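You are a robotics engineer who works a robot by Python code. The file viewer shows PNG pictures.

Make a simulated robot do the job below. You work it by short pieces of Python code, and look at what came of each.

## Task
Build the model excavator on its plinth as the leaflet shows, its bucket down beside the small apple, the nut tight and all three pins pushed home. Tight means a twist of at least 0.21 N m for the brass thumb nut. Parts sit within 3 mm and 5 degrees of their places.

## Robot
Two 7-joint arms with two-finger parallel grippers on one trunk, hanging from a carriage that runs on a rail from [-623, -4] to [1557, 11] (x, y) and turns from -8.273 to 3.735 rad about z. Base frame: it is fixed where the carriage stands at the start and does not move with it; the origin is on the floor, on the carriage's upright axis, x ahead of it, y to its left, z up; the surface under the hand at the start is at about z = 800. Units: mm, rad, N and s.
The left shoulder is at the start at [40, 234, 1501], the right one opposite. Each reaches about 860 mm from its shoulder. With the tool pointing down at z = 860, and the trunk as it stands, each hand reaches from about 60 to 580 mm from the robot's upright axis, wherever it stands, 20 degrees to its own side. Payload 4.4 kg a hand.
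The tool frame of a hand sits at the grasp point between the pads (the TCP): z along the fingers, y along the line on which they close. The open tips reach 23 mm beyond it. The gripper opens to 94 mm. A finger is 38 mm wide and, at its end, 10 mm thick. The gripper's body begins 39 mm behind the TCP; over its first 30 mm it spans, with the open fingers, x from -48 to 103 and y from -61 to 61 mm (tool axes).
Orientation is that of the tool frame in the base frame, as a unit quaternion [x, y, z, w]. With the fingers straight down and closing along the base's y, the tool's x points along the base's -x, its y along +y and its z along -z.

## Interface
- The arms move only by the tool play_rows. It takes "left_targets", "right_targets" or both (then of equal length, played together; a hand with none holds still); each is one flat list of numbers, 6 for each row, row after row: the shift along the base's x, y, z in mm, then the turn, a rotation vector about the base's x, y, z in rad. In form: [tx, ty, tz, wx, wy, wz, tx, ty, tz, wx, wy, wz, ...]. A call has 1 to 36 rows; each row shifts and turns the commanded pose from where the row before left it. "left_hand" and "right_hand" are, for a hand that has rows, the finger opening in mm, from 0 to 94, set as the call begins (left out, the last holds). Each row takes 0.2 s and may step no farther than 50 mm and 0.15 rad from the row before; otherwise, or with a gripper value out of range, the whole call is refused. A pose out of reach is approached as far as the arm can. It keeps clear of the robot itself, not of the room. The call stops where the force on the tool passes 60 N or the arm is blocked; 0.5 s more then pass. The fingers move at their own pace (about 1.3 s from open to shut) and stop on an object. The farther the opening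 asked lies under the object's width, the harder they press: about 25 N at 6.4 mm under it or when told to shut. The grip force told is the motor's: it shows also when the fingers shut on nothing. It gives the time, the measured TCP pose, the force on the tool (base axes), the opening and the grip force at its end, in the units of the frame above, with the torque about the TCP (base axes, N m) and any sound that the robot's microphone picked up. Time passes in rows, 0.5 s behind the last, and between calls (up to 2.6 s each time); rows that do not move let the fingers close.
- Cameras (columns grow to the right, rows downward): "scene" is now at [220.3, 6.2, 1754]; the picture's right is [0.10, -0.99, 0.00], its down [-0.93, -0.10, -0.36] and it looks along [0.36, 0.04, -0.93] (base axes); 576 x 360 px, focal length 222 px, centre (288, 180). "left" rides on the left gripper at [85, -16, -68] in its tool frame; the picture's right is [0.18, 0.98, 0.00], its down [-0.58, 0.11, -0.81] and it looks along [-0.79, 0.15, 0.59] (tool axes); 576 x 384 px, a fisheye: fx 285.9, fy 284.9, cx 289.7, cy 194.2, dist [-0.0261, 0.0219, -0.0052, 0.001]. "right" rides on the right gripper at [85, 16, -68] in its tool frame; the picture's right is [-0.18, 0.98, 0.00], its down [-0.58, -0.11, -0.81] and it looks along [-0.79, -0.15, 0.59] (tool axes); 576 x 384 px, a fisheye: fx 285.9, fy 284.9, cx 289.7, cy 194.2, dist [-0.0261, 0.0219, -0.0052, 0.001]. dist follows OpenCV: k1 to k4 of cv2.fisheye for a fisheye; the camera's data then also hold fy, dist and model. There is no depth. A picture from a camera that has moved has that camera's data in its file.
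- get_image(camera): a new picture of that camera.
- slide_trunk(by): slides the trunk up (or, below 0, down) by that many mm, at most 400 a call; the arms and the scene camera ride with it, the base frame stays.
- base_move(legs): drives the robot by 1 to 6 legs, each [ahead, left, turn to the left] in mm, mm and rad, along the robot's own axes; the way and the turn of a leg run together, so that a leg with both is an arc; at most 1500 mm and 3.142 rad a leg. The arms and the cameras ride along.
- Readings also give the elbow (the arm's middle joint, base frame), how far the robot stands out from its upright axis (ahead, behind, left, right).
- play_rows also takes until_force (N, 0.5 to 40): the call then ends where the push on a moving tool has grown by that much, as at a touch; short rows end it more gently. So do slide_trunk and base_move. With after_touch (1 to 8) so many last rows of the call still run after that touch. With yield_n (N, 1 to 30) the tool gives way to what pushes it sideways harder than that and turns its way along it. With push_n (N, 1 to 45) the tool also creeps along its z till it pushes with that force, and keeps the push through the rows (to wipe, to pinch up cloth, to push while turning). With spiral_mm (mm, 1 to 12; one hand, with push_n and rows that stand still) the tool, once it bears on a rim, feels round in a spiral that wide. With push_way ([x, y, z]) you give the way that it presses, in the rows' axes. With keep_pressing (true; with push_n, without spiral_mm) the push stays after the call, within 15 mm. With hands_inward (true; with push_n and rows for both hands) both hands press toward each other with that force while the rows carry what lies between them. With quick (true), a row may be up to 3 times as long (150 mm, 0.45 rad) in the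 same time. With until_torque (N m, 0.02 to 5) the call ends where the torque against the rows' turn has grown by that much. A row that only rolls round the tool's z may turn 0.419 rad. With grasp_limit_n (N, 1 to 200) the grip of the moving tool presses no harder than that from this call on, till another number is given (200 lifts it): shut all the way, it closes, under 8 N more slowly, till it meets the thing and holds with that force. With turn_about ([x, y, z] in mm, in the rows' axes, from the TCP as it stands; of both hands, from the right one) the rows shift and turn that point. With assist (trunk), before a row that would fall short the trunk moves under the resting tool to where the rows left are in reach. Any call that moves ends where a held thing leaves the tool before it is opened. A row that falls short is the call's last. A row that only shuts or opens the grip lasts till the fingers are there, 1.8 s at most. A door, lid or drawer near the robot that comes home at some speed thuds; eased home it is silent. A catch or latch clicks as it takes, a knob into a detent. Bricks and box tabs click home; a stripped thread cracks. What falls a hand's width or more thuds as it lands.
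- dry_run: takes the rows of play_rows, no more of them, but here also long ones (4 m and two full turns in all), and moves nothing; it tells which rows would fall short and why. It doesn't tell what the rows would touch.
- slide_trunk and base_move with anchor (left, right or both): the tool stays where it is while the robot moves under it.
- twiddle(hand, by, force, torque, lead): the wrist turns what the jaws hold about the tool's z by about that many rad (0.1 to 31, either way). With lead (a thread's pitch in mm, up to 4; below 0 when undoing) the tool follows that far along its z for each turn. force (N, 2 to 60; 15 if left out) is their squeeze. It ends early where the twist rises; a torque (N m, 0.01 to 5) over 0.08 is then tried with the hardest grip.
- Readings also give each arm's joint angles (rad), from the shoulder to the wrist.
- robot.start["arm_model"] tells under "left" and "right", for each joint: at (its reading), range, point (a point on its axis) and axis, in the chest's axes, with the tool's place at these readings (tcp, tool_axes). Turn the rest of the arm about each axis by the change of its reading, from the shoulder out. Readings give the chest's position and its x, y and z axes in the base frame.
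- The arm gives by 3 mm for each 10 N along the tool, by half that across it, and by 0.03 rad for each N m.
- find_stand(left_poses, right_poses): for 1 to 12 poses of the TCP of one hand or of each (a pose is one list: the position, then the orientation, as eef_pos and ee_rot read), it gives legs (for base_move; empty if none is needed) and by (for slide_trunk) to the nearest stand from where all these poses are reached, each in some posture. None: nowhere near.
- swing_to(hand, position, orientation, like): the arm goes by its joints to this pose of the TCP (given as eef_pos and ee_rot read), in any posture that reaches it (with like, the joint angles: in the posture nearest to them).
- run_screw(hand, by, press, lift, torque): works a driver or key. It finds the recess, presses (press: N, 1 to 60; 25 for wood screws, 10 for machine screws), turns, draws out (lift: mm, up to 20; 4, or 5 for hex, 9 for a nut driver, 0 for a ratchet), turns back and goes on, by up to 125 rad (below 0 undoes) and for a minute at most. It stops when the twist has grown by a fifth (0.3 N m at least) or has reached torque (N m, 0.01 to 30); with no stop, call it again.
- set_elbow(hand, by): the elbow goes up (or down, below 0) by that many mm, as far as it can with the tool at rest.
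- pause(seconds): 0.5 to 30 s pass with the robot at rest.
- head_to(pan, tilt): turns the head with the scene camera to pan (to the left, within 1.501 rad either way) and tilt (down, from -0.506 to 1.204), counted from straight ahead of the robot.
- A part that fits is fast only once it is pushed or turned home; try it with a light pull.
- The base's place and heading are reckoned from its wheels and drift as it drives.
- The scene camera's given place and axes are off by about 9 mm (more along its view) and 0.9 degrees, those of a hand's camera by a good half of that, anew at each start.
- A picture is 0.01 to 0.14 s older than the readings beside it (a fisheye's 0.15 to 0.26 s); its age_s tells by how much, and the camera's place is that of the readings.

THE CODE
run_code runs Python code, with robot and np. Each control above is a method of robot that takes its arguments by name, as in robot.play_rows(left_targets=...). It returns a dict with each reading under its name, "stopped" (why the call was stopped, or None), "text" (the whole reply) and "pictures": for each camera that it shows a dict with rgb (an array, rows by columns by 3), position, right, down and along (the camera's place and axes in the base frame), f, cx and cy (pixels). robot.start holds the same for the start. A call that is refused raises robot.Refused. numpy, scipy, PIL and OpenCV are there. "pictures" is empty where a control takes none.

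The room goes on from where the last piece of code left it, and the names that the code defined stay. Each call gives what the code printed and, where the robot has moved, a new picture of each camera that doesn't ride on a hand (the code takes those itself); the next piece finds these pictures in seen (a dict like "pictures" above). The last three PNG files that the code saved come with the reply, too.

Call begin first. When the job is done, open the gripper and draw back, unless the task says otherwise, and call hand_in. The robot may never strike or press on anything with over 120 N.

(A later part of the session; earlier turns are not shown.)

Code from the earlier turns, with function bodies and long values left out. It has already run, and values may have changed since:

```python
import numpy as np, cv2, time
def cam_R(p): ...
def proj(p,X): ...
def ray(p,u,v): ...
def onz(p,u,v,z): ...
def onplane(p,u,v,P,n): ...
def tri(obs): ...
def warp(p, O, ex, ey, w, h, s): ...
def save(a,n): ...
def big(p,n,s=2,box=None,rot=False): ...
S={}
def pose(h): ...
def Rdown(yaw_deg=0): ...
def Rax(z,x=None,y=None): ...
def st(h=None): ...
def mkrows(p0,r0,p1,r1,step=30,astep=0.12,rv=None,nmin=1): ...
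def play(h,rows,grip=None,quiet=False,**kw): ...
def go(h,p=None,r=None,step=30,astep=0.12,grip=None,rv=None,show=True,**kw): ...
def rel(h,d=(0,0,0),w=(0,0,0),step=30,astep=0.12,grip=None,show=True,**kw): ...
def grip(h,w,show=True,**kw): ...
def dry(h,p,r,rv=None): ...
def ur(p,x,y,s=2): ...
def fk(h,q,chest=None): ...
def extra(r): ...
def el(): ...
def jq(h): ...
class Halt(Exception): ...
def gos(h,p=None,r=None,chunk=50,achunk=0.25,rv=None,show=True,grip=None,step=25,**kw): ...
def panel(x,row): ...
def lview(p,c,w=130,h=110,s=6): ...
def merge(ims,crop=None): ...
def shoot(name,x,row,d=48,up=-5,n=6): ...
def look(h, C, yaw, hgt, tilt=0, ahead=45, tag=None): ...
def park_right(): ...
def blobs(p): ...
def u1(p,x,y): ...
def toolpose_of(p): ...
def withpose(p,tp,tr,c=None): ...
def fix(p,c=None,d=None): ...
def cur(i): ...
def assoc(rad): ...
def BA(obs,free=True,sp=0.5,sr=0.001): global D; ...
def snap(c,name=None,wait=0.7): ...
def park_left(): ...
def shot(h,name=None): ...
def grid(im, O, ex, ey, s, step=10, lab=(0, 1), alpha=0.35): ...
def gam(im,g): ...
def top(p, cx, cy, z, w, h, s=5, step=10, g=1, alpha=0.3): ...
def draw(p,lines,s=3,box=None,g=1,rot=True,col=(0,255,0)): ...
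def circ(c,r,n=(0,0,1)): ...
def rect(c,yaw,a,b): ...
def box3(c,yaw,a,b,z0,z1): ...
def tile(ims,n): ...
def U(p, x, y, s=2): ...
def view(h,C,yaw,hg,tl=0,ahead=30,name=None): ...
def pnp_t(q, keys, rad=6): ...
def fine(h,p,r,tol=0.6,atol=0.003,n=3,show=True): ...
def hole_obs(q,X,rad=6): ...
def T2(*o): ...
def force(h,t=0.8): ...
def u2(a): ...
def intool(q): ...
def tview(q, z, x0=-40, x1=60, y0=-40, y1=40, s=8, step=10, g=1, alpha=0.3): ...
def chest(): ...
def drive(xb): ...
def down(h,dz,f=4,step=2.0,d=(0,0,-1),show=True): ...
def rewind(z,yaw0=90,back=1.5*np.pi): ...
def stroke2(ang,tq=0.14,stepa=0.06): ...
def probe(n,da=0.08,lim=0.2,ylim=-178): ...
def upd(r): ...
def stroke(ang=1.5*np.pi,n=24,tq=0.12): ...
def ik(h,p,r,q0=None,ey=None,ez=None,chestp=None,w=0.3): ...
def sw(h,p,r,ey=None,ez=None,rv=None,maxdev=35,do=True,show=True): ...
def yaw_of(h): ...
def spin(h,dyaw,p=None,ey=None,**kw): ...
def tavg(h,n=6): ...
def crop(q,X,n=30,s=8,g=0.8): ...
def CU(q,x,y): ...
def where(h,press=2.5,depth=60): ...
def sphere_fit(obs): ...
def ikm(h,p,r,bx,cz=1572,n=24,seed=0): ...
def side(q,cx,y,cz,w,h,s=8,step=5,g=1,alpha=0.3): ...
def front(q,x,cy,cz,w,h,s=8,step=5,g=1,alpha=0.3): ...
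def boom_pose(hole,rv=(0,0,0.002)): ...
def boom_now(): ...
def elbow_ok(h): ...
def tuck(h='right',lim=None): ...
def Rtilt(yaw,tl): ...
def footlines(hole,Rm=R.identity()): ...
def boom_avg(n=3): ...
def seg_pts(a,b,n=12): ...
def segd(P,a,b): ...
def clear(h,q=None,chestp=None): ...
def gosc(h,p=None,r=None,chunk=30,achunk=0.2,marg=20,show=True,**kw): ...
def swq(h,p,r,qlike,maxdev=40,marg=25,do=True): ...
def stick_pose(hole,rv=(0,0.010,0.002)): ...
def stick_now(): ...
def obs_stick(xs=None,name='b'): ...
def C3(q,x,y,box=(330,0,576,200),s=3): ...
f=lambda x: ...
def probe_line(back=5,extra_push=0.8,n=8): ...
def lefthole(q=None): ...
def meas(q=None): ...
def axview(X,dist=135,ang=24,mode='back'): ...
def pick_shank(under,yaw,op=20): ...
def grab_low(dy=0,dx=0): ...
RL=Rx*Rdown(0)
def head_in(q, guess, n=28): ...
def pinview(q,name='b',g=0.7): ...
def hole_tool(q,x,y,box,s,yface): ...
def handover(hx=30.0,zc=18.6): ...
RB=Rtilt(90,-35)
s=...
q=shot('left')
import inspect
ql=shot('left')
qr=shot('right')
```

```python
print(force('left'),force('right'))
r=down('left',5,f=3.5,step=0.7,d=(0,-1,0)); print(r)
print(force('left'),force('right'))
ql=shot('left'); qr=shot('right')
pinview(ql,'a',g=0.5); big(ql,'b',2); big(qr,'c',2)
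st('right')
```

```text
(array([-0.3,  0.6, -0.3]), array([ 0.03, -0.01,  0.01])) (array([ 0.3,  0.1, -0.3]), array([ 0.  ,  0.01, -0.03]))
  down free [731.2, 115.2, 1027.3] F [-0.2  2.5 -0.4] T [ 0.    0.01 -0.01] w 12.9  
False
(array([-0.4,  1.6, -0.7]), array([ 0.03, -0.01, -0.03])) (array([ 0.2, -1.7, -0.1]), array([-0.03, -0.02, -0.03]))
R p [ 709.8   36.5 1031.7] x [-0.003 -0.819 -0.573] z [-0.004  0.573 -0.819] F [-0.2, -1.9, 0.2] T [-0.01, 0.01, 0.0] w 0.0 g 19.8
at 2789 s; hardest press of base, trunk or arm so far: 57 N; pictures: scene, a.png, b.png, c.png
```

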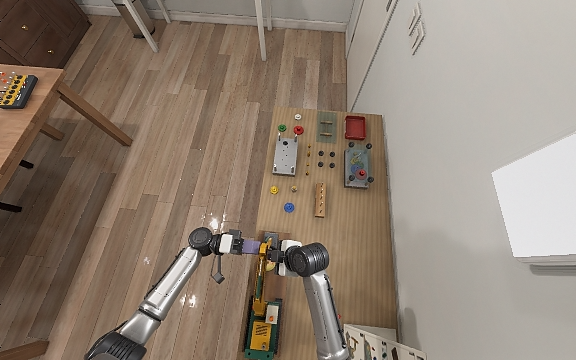

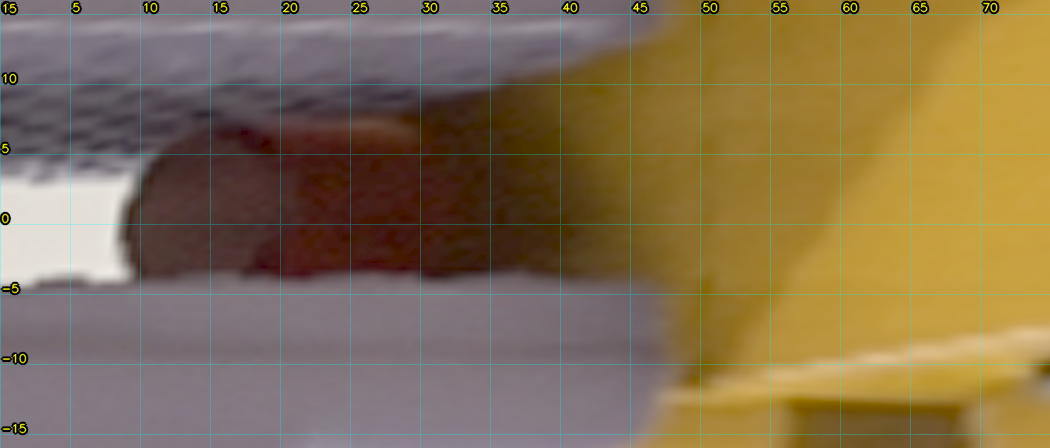

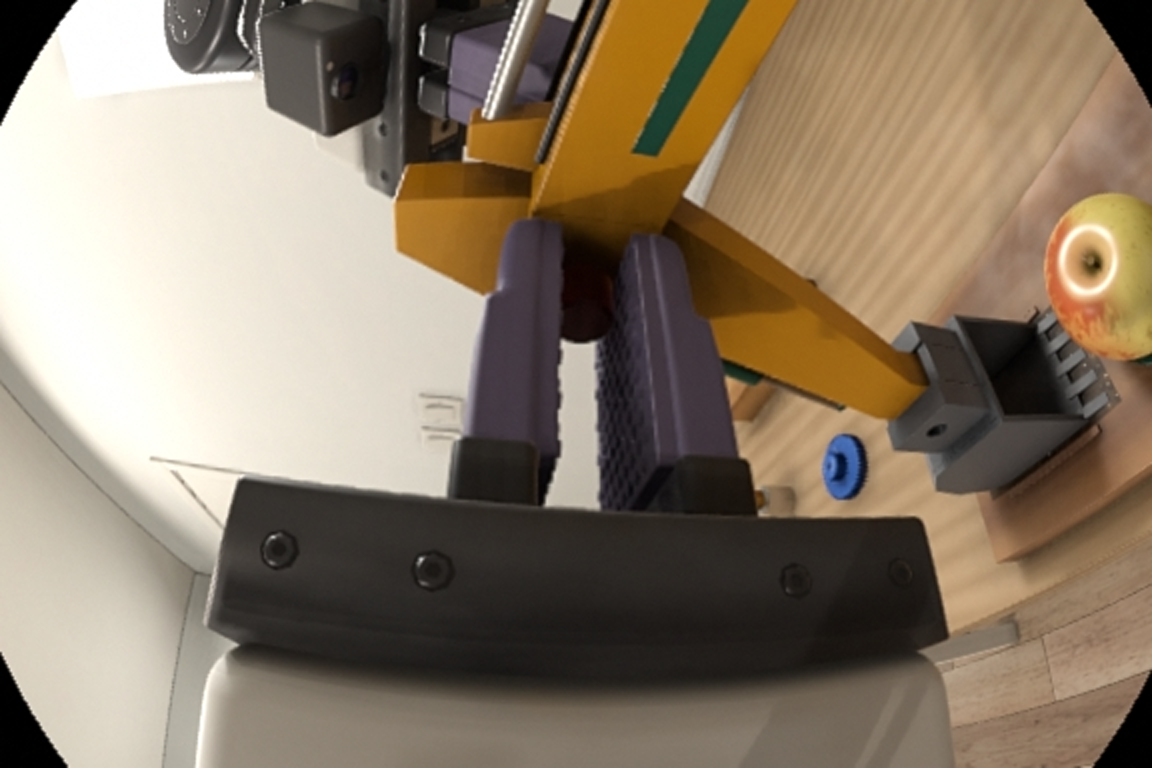

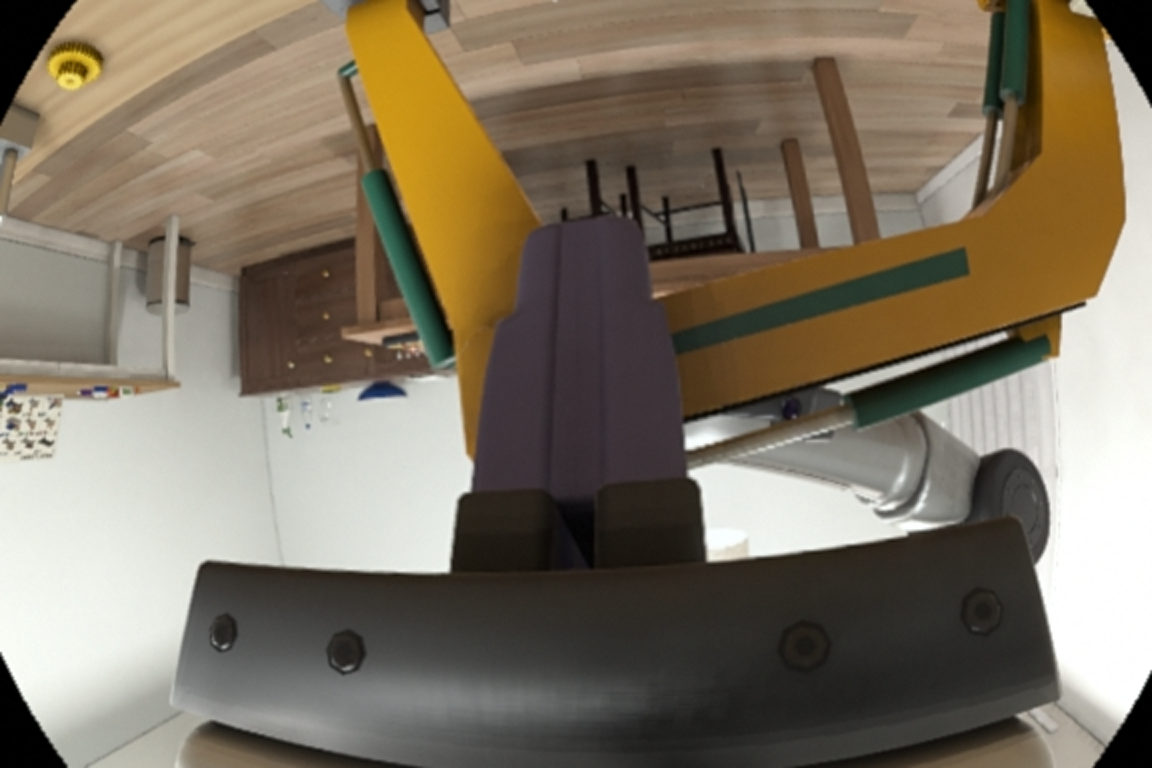

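```python
r=down('left',4,f=5,step=0.7,d=(0,-1,0)); print(r)
print(force('left'),force('right'))
ql2=shot('left'); qr=shot('right')
save(tile([pinview(ql,None,g=0.5),pinview(ql2,None,g=0.5)],1),'a')
st('right'); st('left')
```

```text
down STOP [730.5, 113.0, 1027.9] F [ 0.4  0.3 -0.7] T [-0.01  0.01  0.01] w 12.9  
True
(array([0.4, 0.7, 0.1]), array([ 0.  ,  0.01, -0.03])) (array([0.6, 0. , 0.1]), array([-0.01,  0.  ,  0.  ]))
R p [ 707.6   35.4 1031. ] x [-0.003 -0.821 -0.571] z [-0.001  0.571 -0.821] F [-0.8, -0.7, 0.8] T [0.03, -0.01, -0.04] w 0.0 g 19.2
L p [ 730.5  113.  1027.9] x [-1.     0.001  0.001] z [-0.001 -1.    -0.003] F [-0.2, 1.1, -0.4] T [0.02, 0.02, 0.0] w 12.9 g 25.0
at 2795 s; hardest press of base, trunk or arm so far: 57 N; pictures: scene, a.png
```

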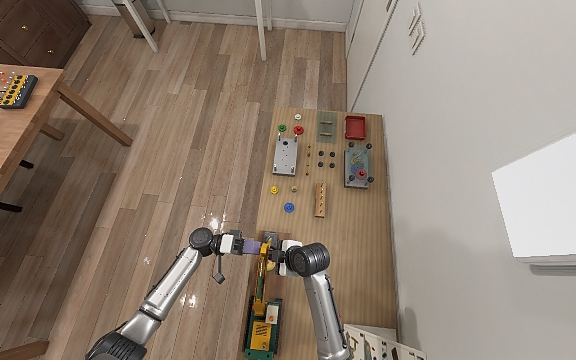

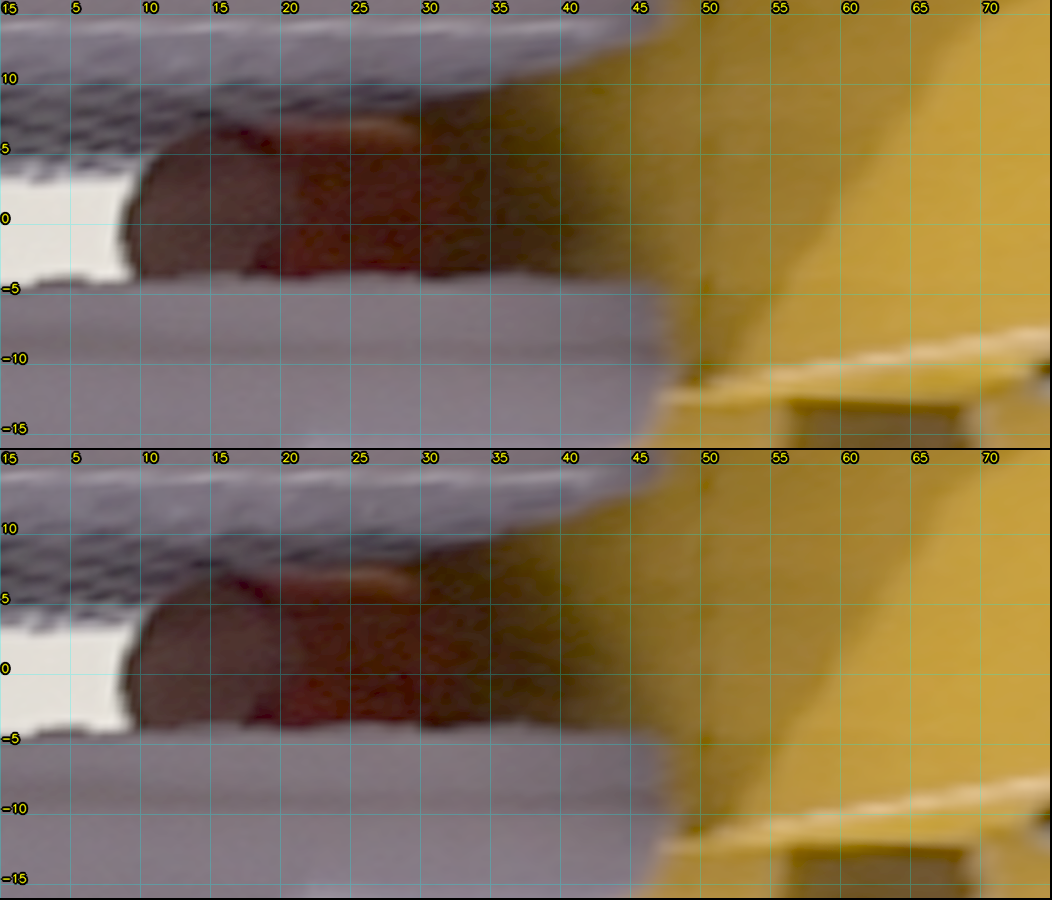

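```python
grip('left',24); print(force('left'))
rel('left',[0,20,0],step=3,until_force=3,show=False)
rel('left',[0,30,0],step=10,show=True)
ql=shot('left'); big(ql,'b',2)
save(side(ql,731,88.7,1026,70,50,s=12),'a')
```

```text
L p [ 730.5  113.  1027.9] x [-1.     0.001  0.001] z [-0.001 -1.    -0.003] F [-0.1, -1.0, -0.2] T [0.0, 0.02, -0.01] w 23.6 g 0.1
(array([-0.8, -0.3, -0.7]), array([-0.02,  0.03, -0.01]))
L p [ 732.4  162.9 1028.2] x [-1.     0.001  0.001] z [-0.001 -1.    -0.003] F [-0.1, 0.1, 0.7] T [0.01, 0.03, -0.01] w 23.6 g 0.0
at 2800 s; hardest press of base, trunk or arm so far: 57 N; pictures: scene, b.png, a.png
```

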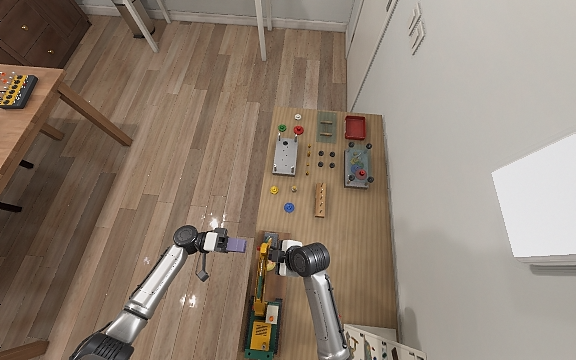

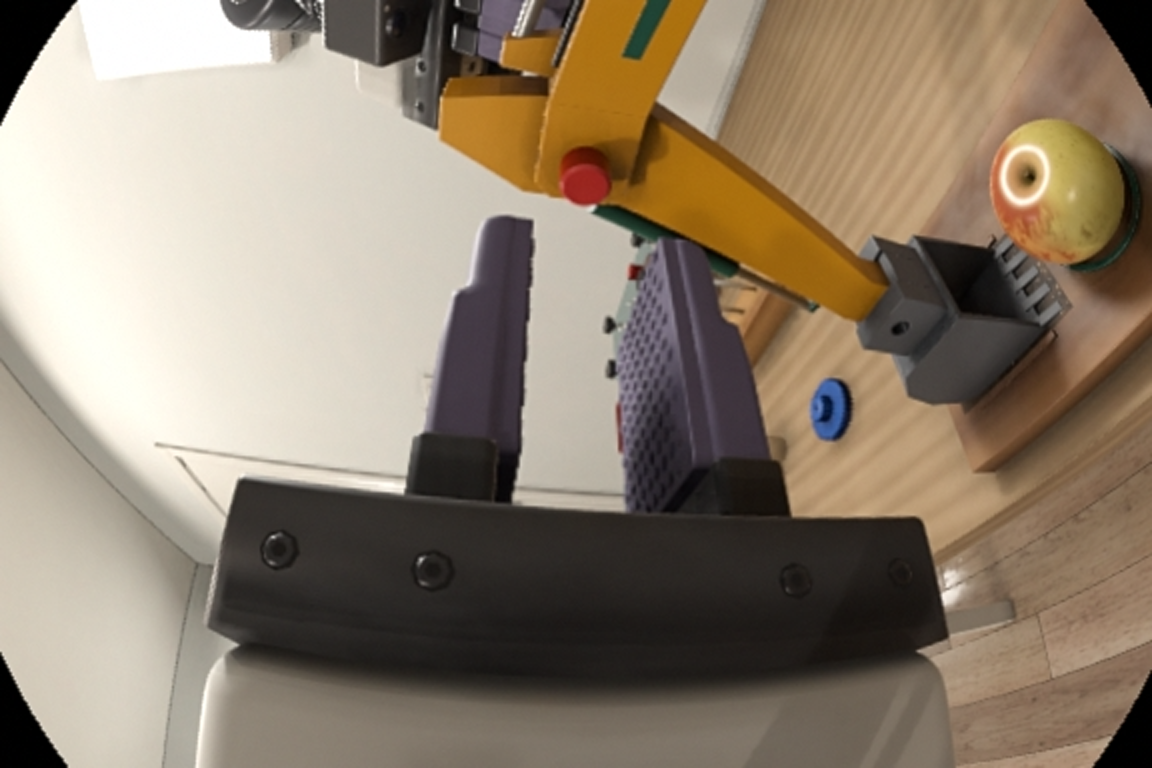

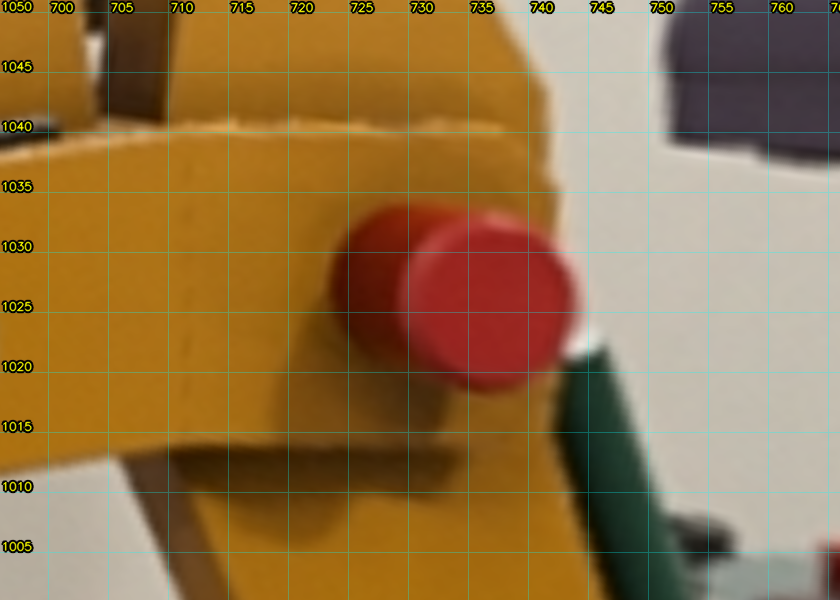

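```python
r=down('right',1.6,f=3,step=0.4,d=(0,1,0)); print(r)
ql1=shot('left')
rel('right',[0,-25,0],step=5)
ql2=shot('left')
save(tile([side(q,731,88.7,1026,40,30,s=12) for q in (ql,ql1,ql2)],3),'a')
qr=shot('right'); big(qr,'b',2); el()
```

```text
down free [708.6, 35.8, 1032.0] F [ 0.4 -0.1  0.6] T [-0.01  0.04 -0.05] w 0.0  
False
R p [ 709.4   11.7 1032.7] x [-0.003 -0.821 -0.571] z [-0.001  0.571 -0.821] F [-0.2, -0.2, -0.8] T [-0.03, 0.0, 0.03] w 0.0 g 19.4
   elbows L [441.7, 386.7, 1168.8] R [399.8, -188.5, 1145.6] chest [448.4, 2.7, 1508.8] base [449.4, -0.7, -0.008]
at 2805 s; hardest press of base, trunk or arm so far: 57 N; pictures: scene, a.png, b.png
```

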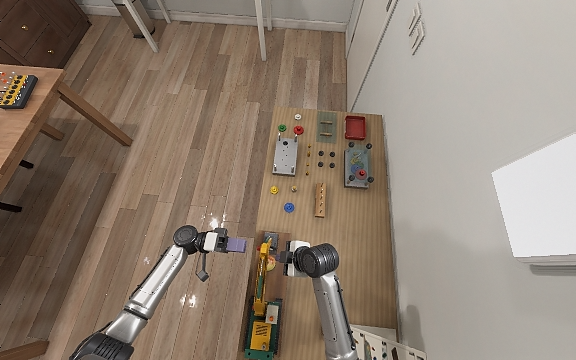

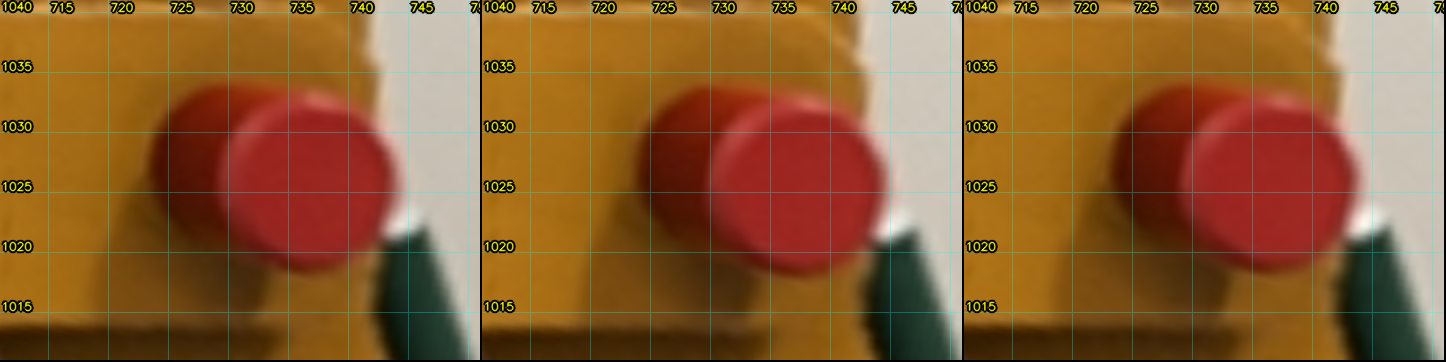

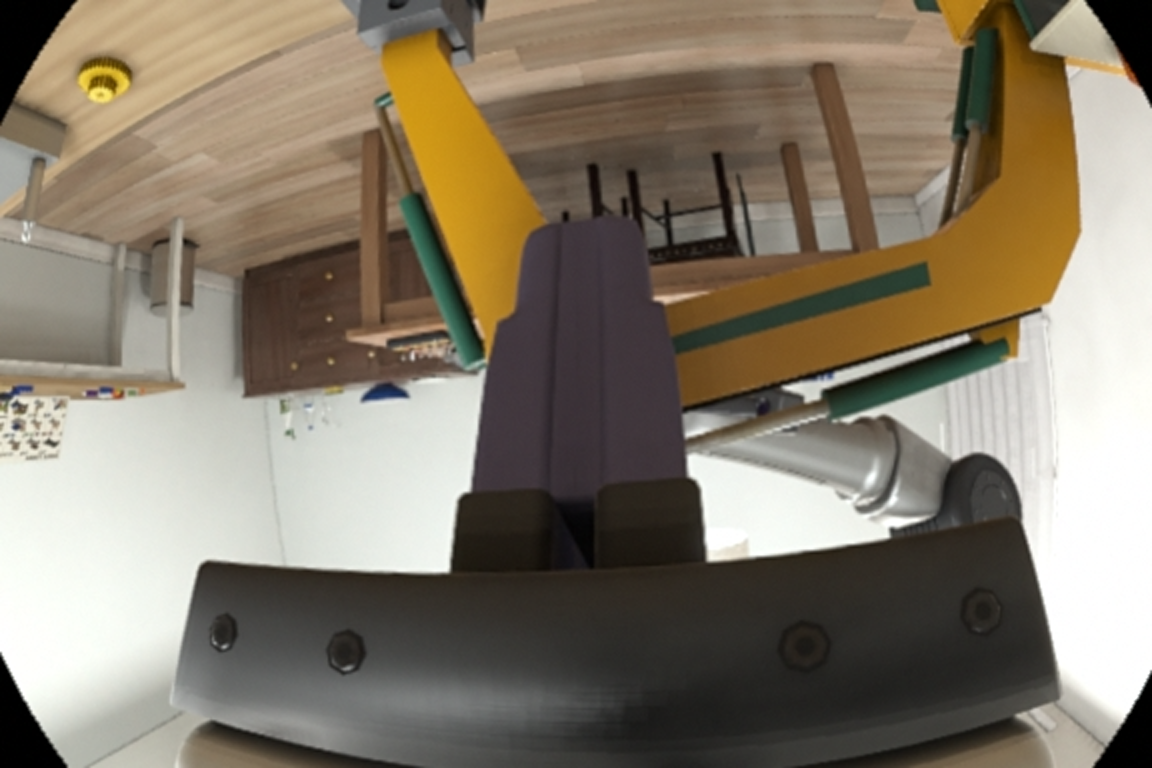

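```python
rel('right',[0,-20,0],step=10,show=False)
grip('right',80,grasp_limit_n=200)
qr=shot('right'); big(qr,'b',2)
save(side(qr,731,64,1026,70,50,s=12,g=0.8),'a'); el(); print(jq('right'))
```

```text
R p [ 708.    -8.5 1033. ] x [-0.004 -0.822 -0.57 ] z [-0.002  0.57  -0.822] F [-0.3, -2.5, 0.0] T [0.02, 0.01, -0.01] w 79.8 g 0.0
   elbows L [441.7, 386.7, 1168.8] R [395.8, -197.5, 1148.3] chest [448.4, 2.7, 1508.8] base [449.4, -0.7, -0.008]
   q right [-0.323, -0.061, -0.351, 2.011, 0.412, -1.541, -1.248]
None
at 2808 s; hardest press of base, trunk or arm so far: 57 N; pictures: scene, b.png, a.png
```

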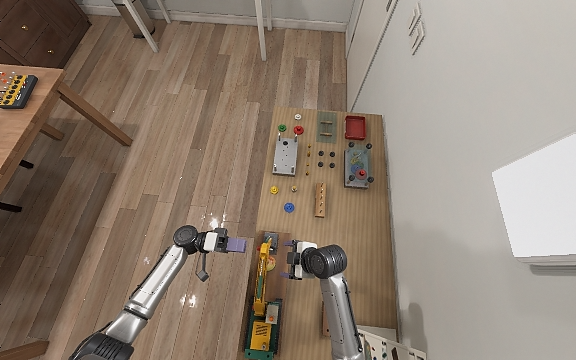

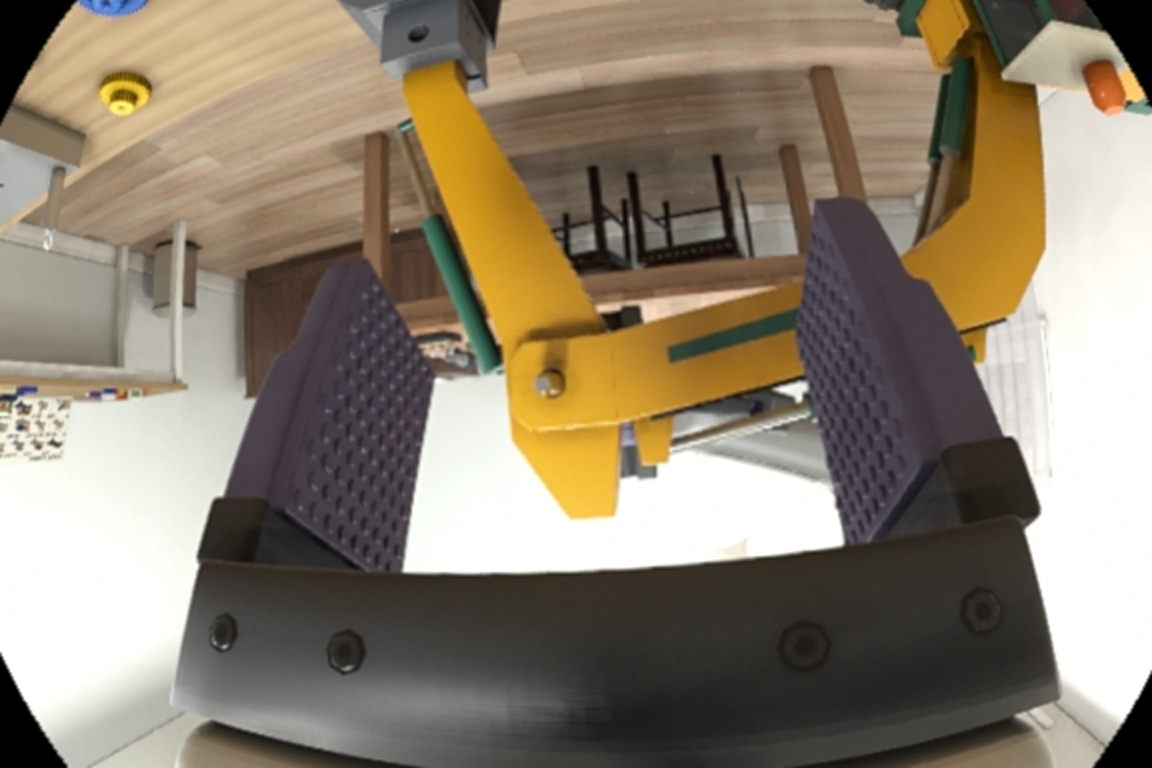

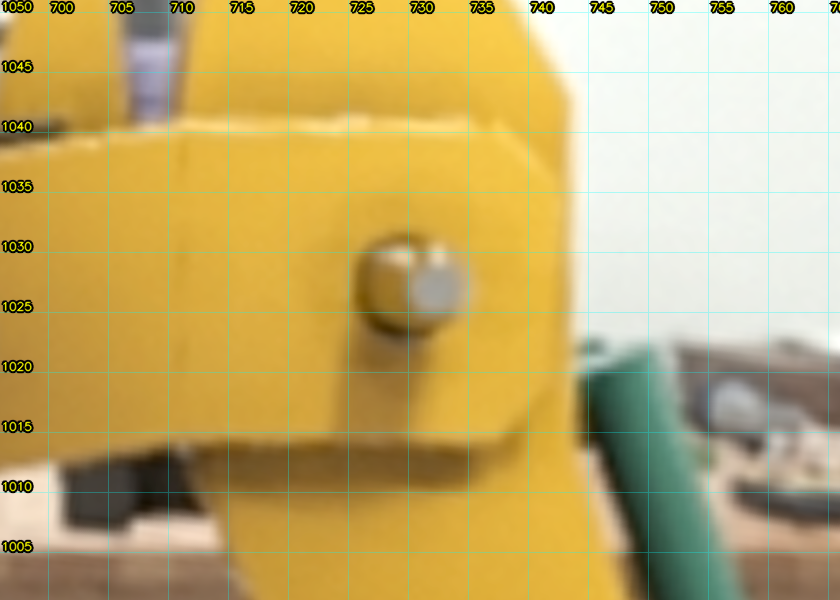

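```python
gosc('left',[732,240,1028],RL)
sw('right',[720,-110,990],Rdown(0),ey=-200,rv=(Rdown(0)*pose('right')[1].inv()).as_rotvec())
el(); jq('right'); jq('left')
```

```text
L p [ 731.7  240.6 1026.8] x [-1.     0.003  0.   ] z [-0.003 -1.    -0.003] F [0.9, -0.4, 0.2] T [0.0, 0.02, 0.0] w 23.6 g 0.0
   elbows L [444.6, 421.3, 1185.2] R [395.8, -197.5, 1148.3] chest [448.4, 2.8, 1508.8] base [449.4, -0.7, -0.008]
   min clear [294 247 189 179 130 113 120 134]
  sw q [-0.3  -0.06 -0.32  1.96 -0.15 -1.69  0.26] elbow [ 406. -199. 1143.] err 0.0 0.0 dev 7.0 sink 0.0 min ey -199.0
R p [ 720.4 -109.3  990.6] x [-1.    -0.002  0.004] z [-0.004 -0.004 -1.   ] F [0.1, 0.2, -0.6] T [-0.01, -0.02, 0.0] w 79.8 g 0.0
   elbows L [444.6, 421.3, 1185.2] R [405.7, -196.3, 1142.6] chest [448.4, 3.3, 1509.5] base [449.4, -0.7, -0.008]
   elbows L [444.6, 421.3, 1185.2] R [405.7, -196.3, 1142.6] chest [448.4, 3.3, 1509.5] base [449.4, -0.7, -0.008]
   q right [-0.298, -0.072, -0.309, 1.957, -0.159, -1.693, 0.248]
   q left [-0.241, 0.52, -0.166, 1.466, 2.108, -1.471, -0.415]
at 2813 s; hardest press of base, trunk or arm so far: 57 N; pictures: scene
```

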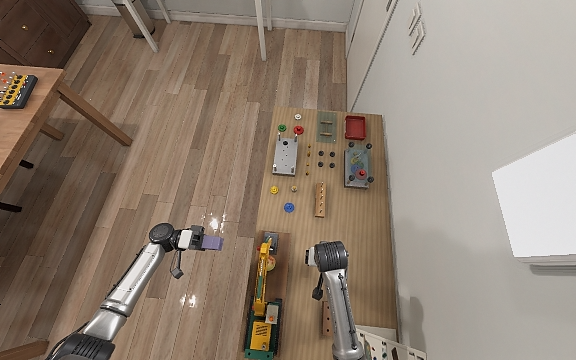

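```python
drive(200)
el()
sw('right',[515,-195,930],Rdown(-30),ey=-220,do=False)
sw('right',[515,-195,930],Rdown(150),ey=-220,do=False)
```

```text
elbows L [203.7, 419.0, 1181.5] R [167.5, -194.9, 1145.0] chest [207.4, 0.7, 1509.0] base [205.2, 3.5, -0.015]
   elbows L [203.7, 419.0, 1181.5] R [167.5, -194.9, 1145.0] chest [207.4, 0.7, 1509.0] base [205.2, 3.5, -0.015]
  sw q [-0.22 -0.03 -0.09  1.75 -0.05 -1.53  0.6 ] elbow [ 192. -220. 1137.] err 0.0 0.0 dev 3.0 sink 0.0 min ey -220.0
  sw q [-0.22 -0.03 -0.09  1.75 -0.05 -1.53 -2.54] elbow [ 192. -221. 1137.] err 0.0 0.0 dev 3.0 sink 0.0 min ey -221.0
at 2815 s; hardest press of base, trunk or arm so far: 57 N; pictures: scene
```

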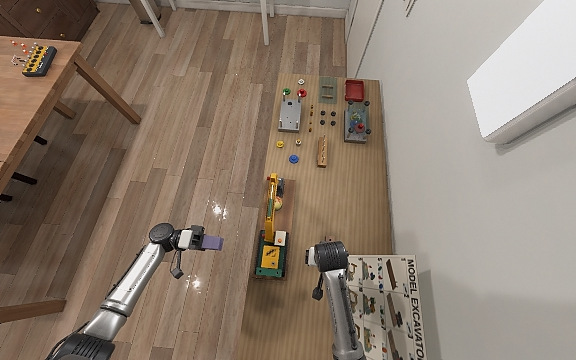

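```python
sw('right',[520,-200,930],Rdown(-30),ey=-220)
q=shot('right'); big(q,'b',2)
save(top(q,520,-200,805,120,120,s=8,step=10),'a')
```

```text
sw q [-0.21 -0.03 -0.07  1.74 -0.05 -1.53  0.58] elbow [ 197. -220. 1137.] err 0.0 0.0 dev 3.0 sink 0.0 min ey -220.0
R p [ 520.  -200.3  929.8] x [-0.866  0.5    0.004] z [-0.004  0.001 -1.   ] F [0.6, 0.5, 1.0] T [-0.01, 0.0, 0.0] w 79.8 g 0.0
   elbows L [200.8, 418.2, 1183.3] R [197.1, -217.2, 1136.7] chest [206.4, 1.9, 1509.1] base [204.7, 3.5, -0.015]
at 2817 s; hardest press of base, trunk or arm so far: 57 N; pictures: scene, b.png, a.png
```

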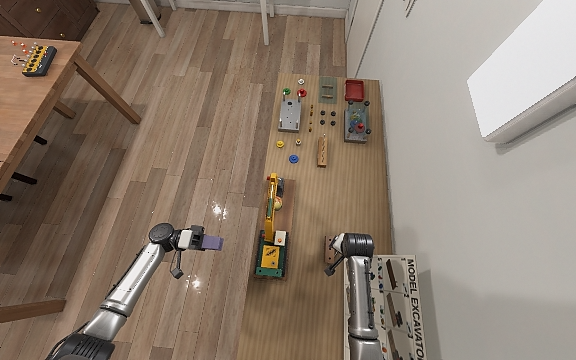

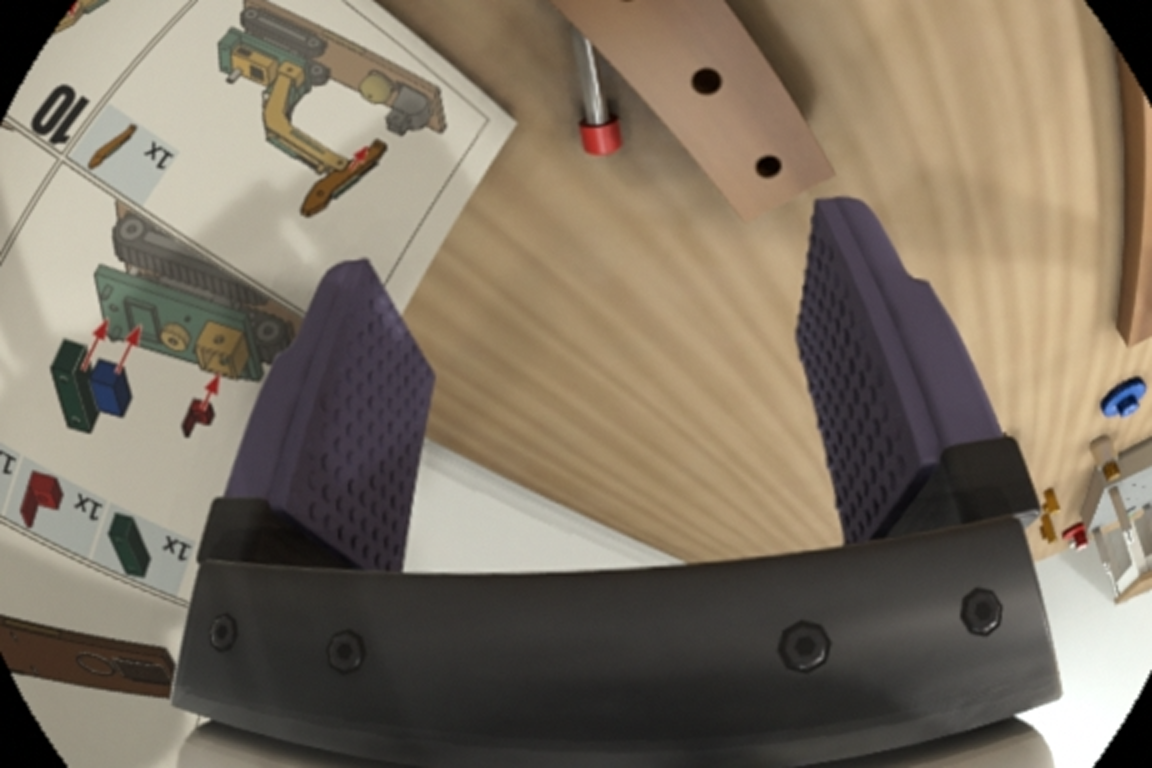

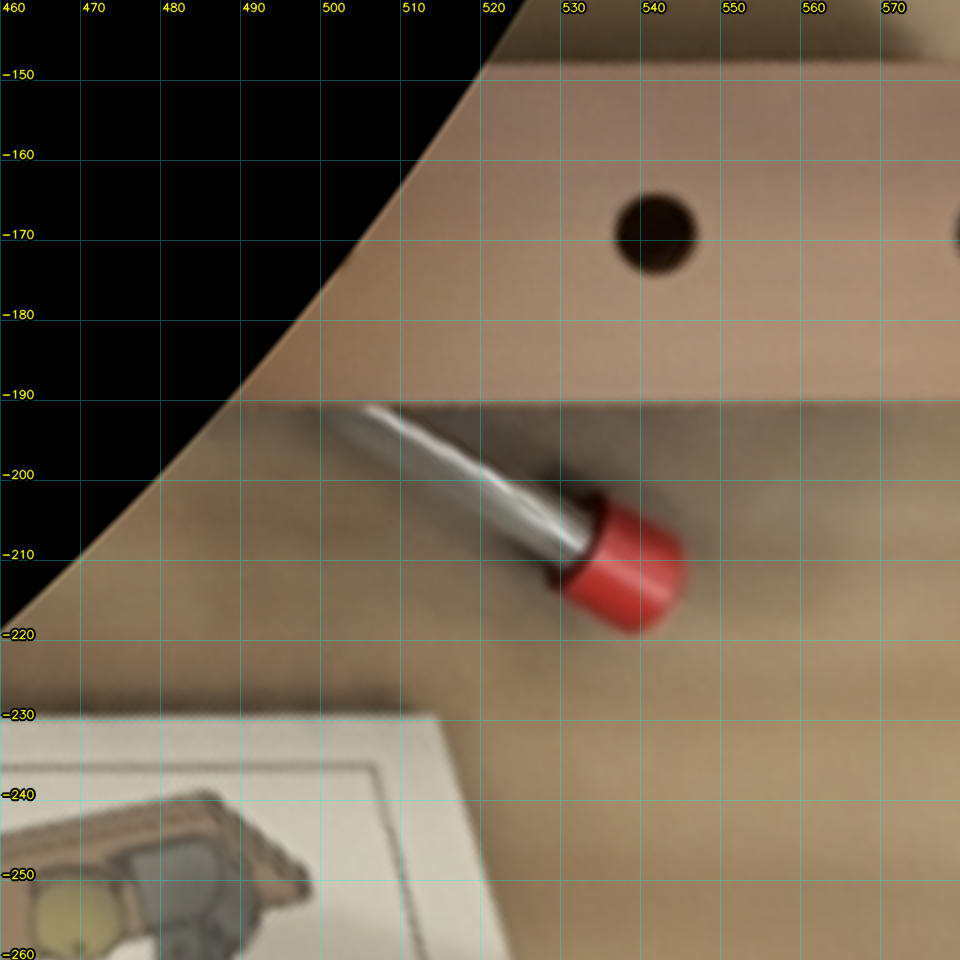

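```python
t=intool(q)
for (x,y) in [(203,563),(1018,518),(600,572)]:
    print(onplane(*U(t,x,y),[0,0,-39],[0,0,1]).round(1))
for (x,y) in [(172,705),(1062,697),(600,765)]:
    print([onplane(*U(t,x,y),[xx,0,0],[1,0,0]).round(1) for xx in (15,20,25)])
# leaflet edge
for (x,y) in [(516,122),(400,310),(290,520)]:
    print(onplane(*U(q,x,y),[514,0,0],[1,0,0]).round(1))
s=snap('scene'); big(s,'c',5,(160,200,400,330))
```

```text
[ 63.2  23.5 -39. ]
[ 67.6 -11.2 -39. ]
[ 64.9   8.2 -39. ]
[array([ 15. , 124.2, 100.8]), array([ 20. , 115. ,  87.9]), array([ 25. , 105.7,  75.1])]
[array([   15. , -8733.7,  7905.2]), array([   20. , -8015.9,  7251.8]), array([   25. , -7298.2,  6598.4])]
[array([ 15. , -14.7, 193.1]), array([ 20. , -12.5, 172.7]), array([ 25. , -10.4, 152.3])]
[ 514.  -189.4  974.3]
[ 514.  -172.7  955.7]
[ 514.  -152.   933.7]
at 2817 s; hardest press of base, trunk or arm so far: 57 N; pictures: scene, c.png
```

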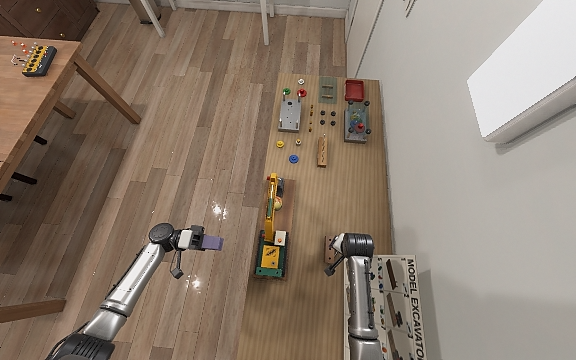

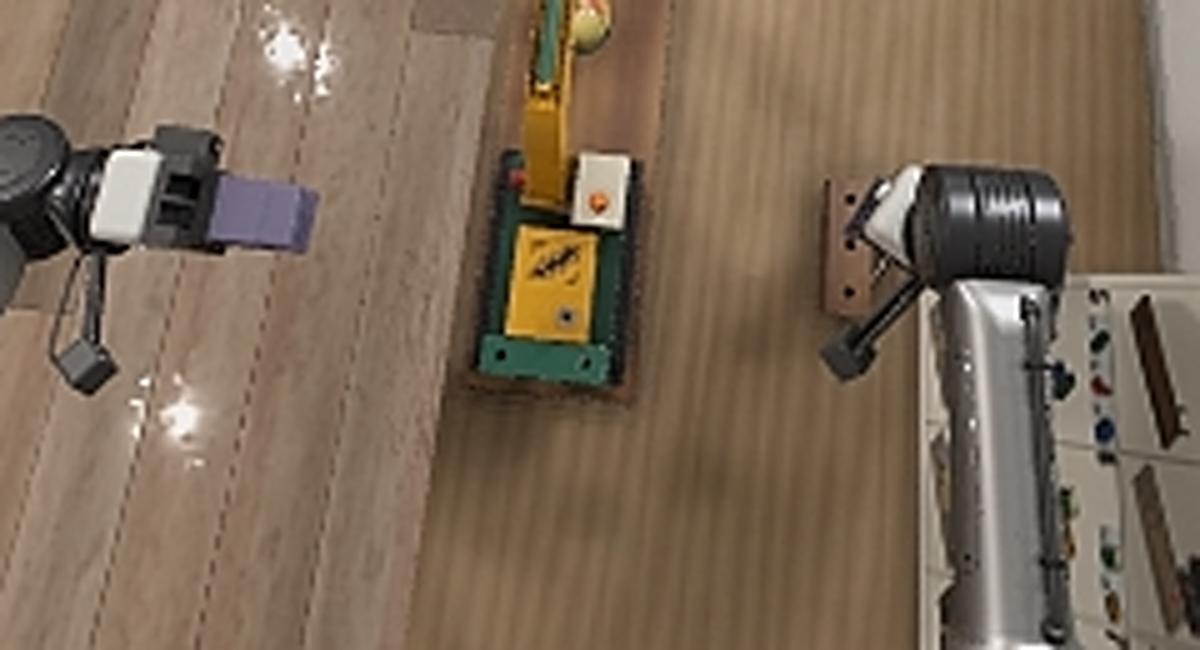

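```python
Hd=np.array([537.3,-210.6]); yaw=-12
P=np.r_[Hd+12*u2(yaw)[:2],880]; print(P)
go('right',P,Rdown(yaw),step=12,grip=20,until_force=4)
P[2]=862; q=fine('right',P,Rdown(yaw),n=2); el()
big(q,'a',2)
save(tview(q,q['tp'][2]-806.5,-30,60,-35,35,s=10,step=5,g=0.8),'b')
save(tview(q,q['tp'][2]-834.5,-30,60,-35,35,s=10,step=5,g=0.8),'c')
```

```text
[ 549.038 -213.095  880.   ]
R p [ 548.1 -211.7  878.8] x [-0.979  0.205  0.002] z [-0.002  0.002 -1.   ] F [-0.5, -0.5, -0.2] T [0.0, -0.01, 0.02] w 20.2 g 0.1
Traceback (most recent call last):
  File "code251", line 4, in <module>
    P[2]=862; q=fine('right',P,Rdown(yaw),n=2); el()
                ~~~~^^^^^^^^^^^^^^^^^^^^^^^^^^
Halt: fine: too far
at 2821 s; hardest press of base, trunk or arm so far: 57 N; pictures: scene
```

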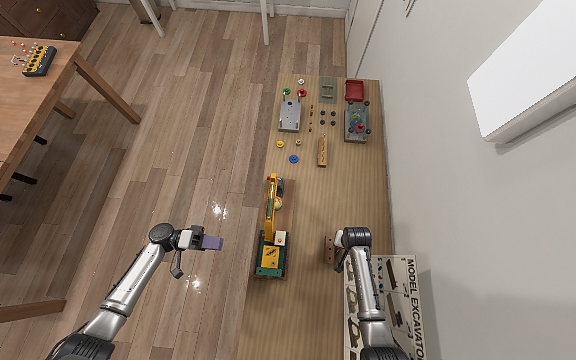

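```python
go('right',P,Rdown(yaw),step=6,until_force=4)
q=fine('right',P,Rdown(yaw),n=2); el()
big(q,'a',2)
save(tview(q,q['tp'][2]-806.5,-30,60,-35,35,s=10,step=5,g=0.8),'b')
save(tview(q,q['tp'][2]-834.5,-30,60,-35,35,s=10,step=5,g=0.8),'c')
```

```text
R p [ 550.5 -213.4  862.8] x [-0.979  0.205  0.002] z [-0.002  0.    -1.   ] F [0.1, 0.6, 0.4] T [0.03, -0.01, -0.01] w 20.2 g 0.1
  fine 2 off [ 0.1  0.1 -1.1] [-4.5  3.6  0.9] F [-0.1, -0.2, -0.1]
   elbows L [202.8, 420.0, 1180.6] R [243.8, -247.0, 1134.6] chest [206.5, 1.9, 1509.0] base [204.7, 3.5, -0.015]
at 2825 s; hardest press of base, trunk or arm so far: 57 N; pictures: scene, a.png, b.png, c.png
```

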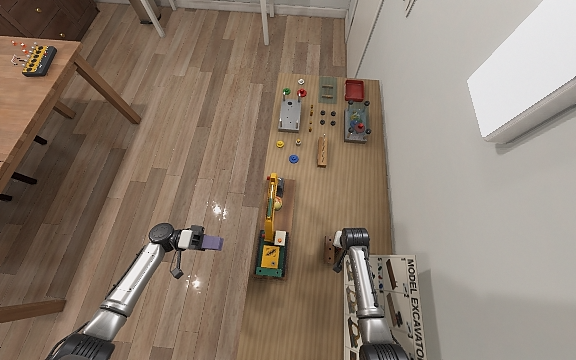

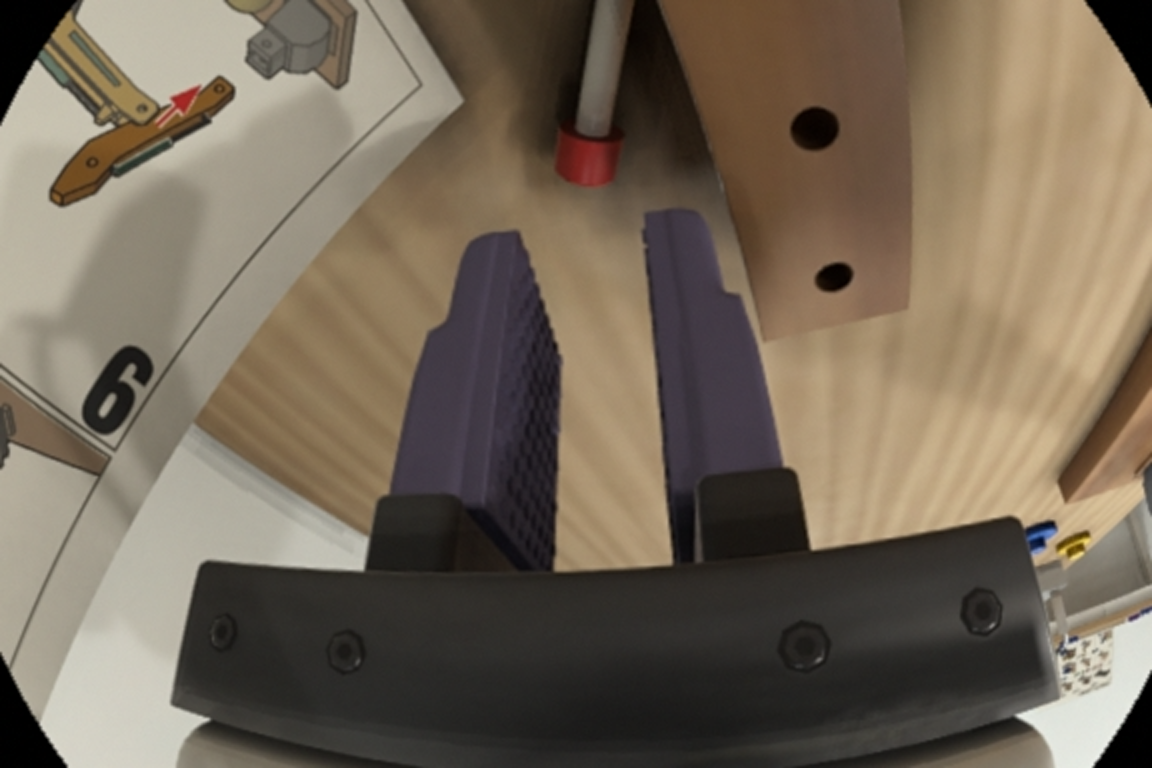

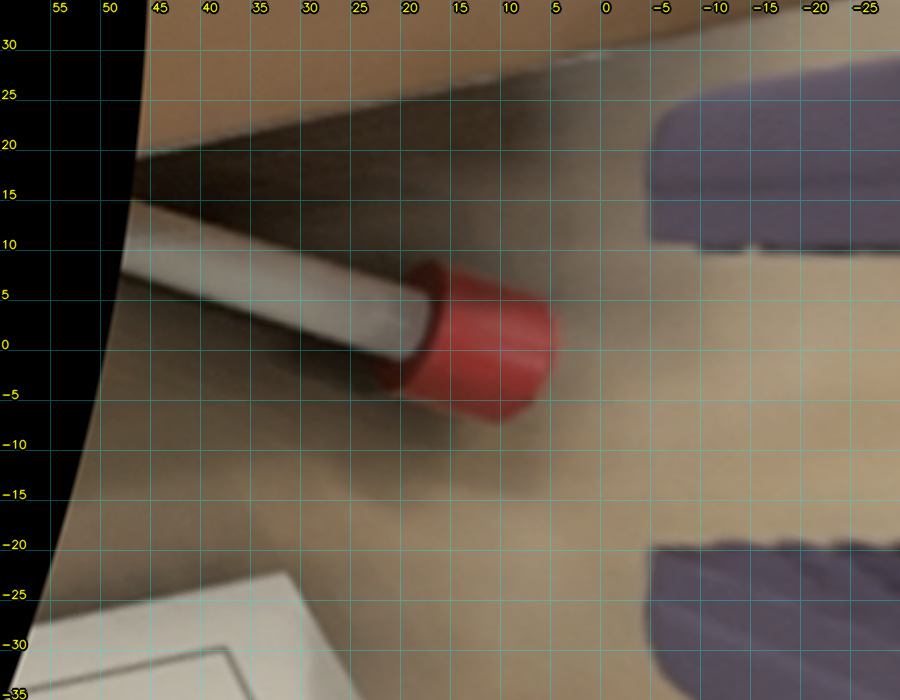

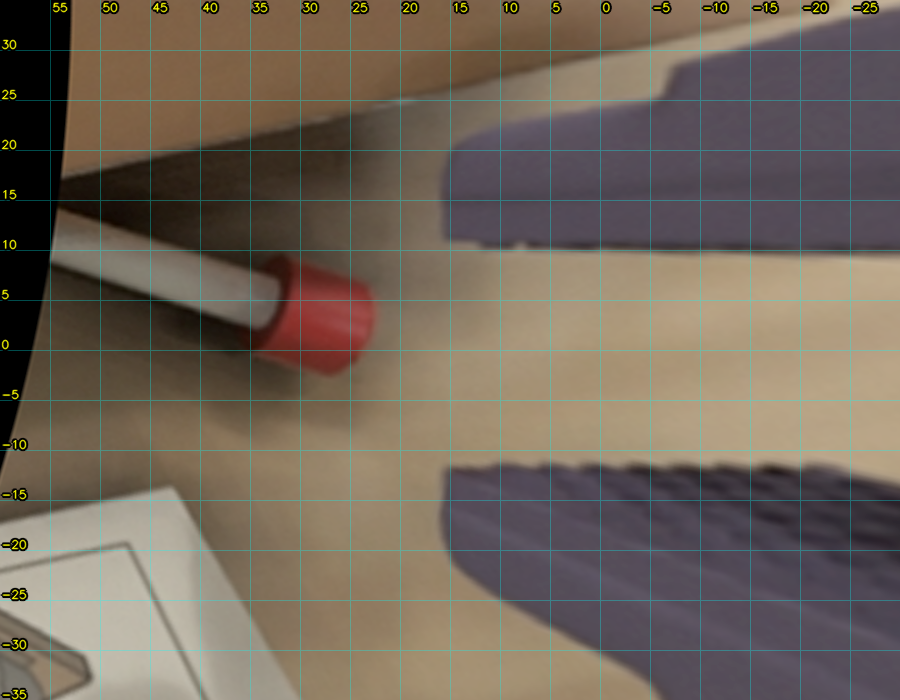

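```python
p,r=pose('right')
s_=down('right',32,f=3,step=2); print(s_); el()
q=shot('right'); big(q,'a',2)
save(tview(q,q['tp'][2]-806.5,-30,60,-35,35,s=10,step=5,g=0.7),'b')
```

```text
down free [549.4, -213.7, 828.1] F [-0.2 -0.4 -0.4] T [-0.01 -0.01  0.  ] w 20.2  
False
   elbows L [202.8, 420.0, 1180.6] R [259.0, -244.6, 1135.0] chest [206.5, 1.9, 1509.0] base [204.7, 3.5, -0.015]
at 2830 s; hardest press of base, trunk or arm so far: 57 N; pictures: scene, a.png, b.png
```

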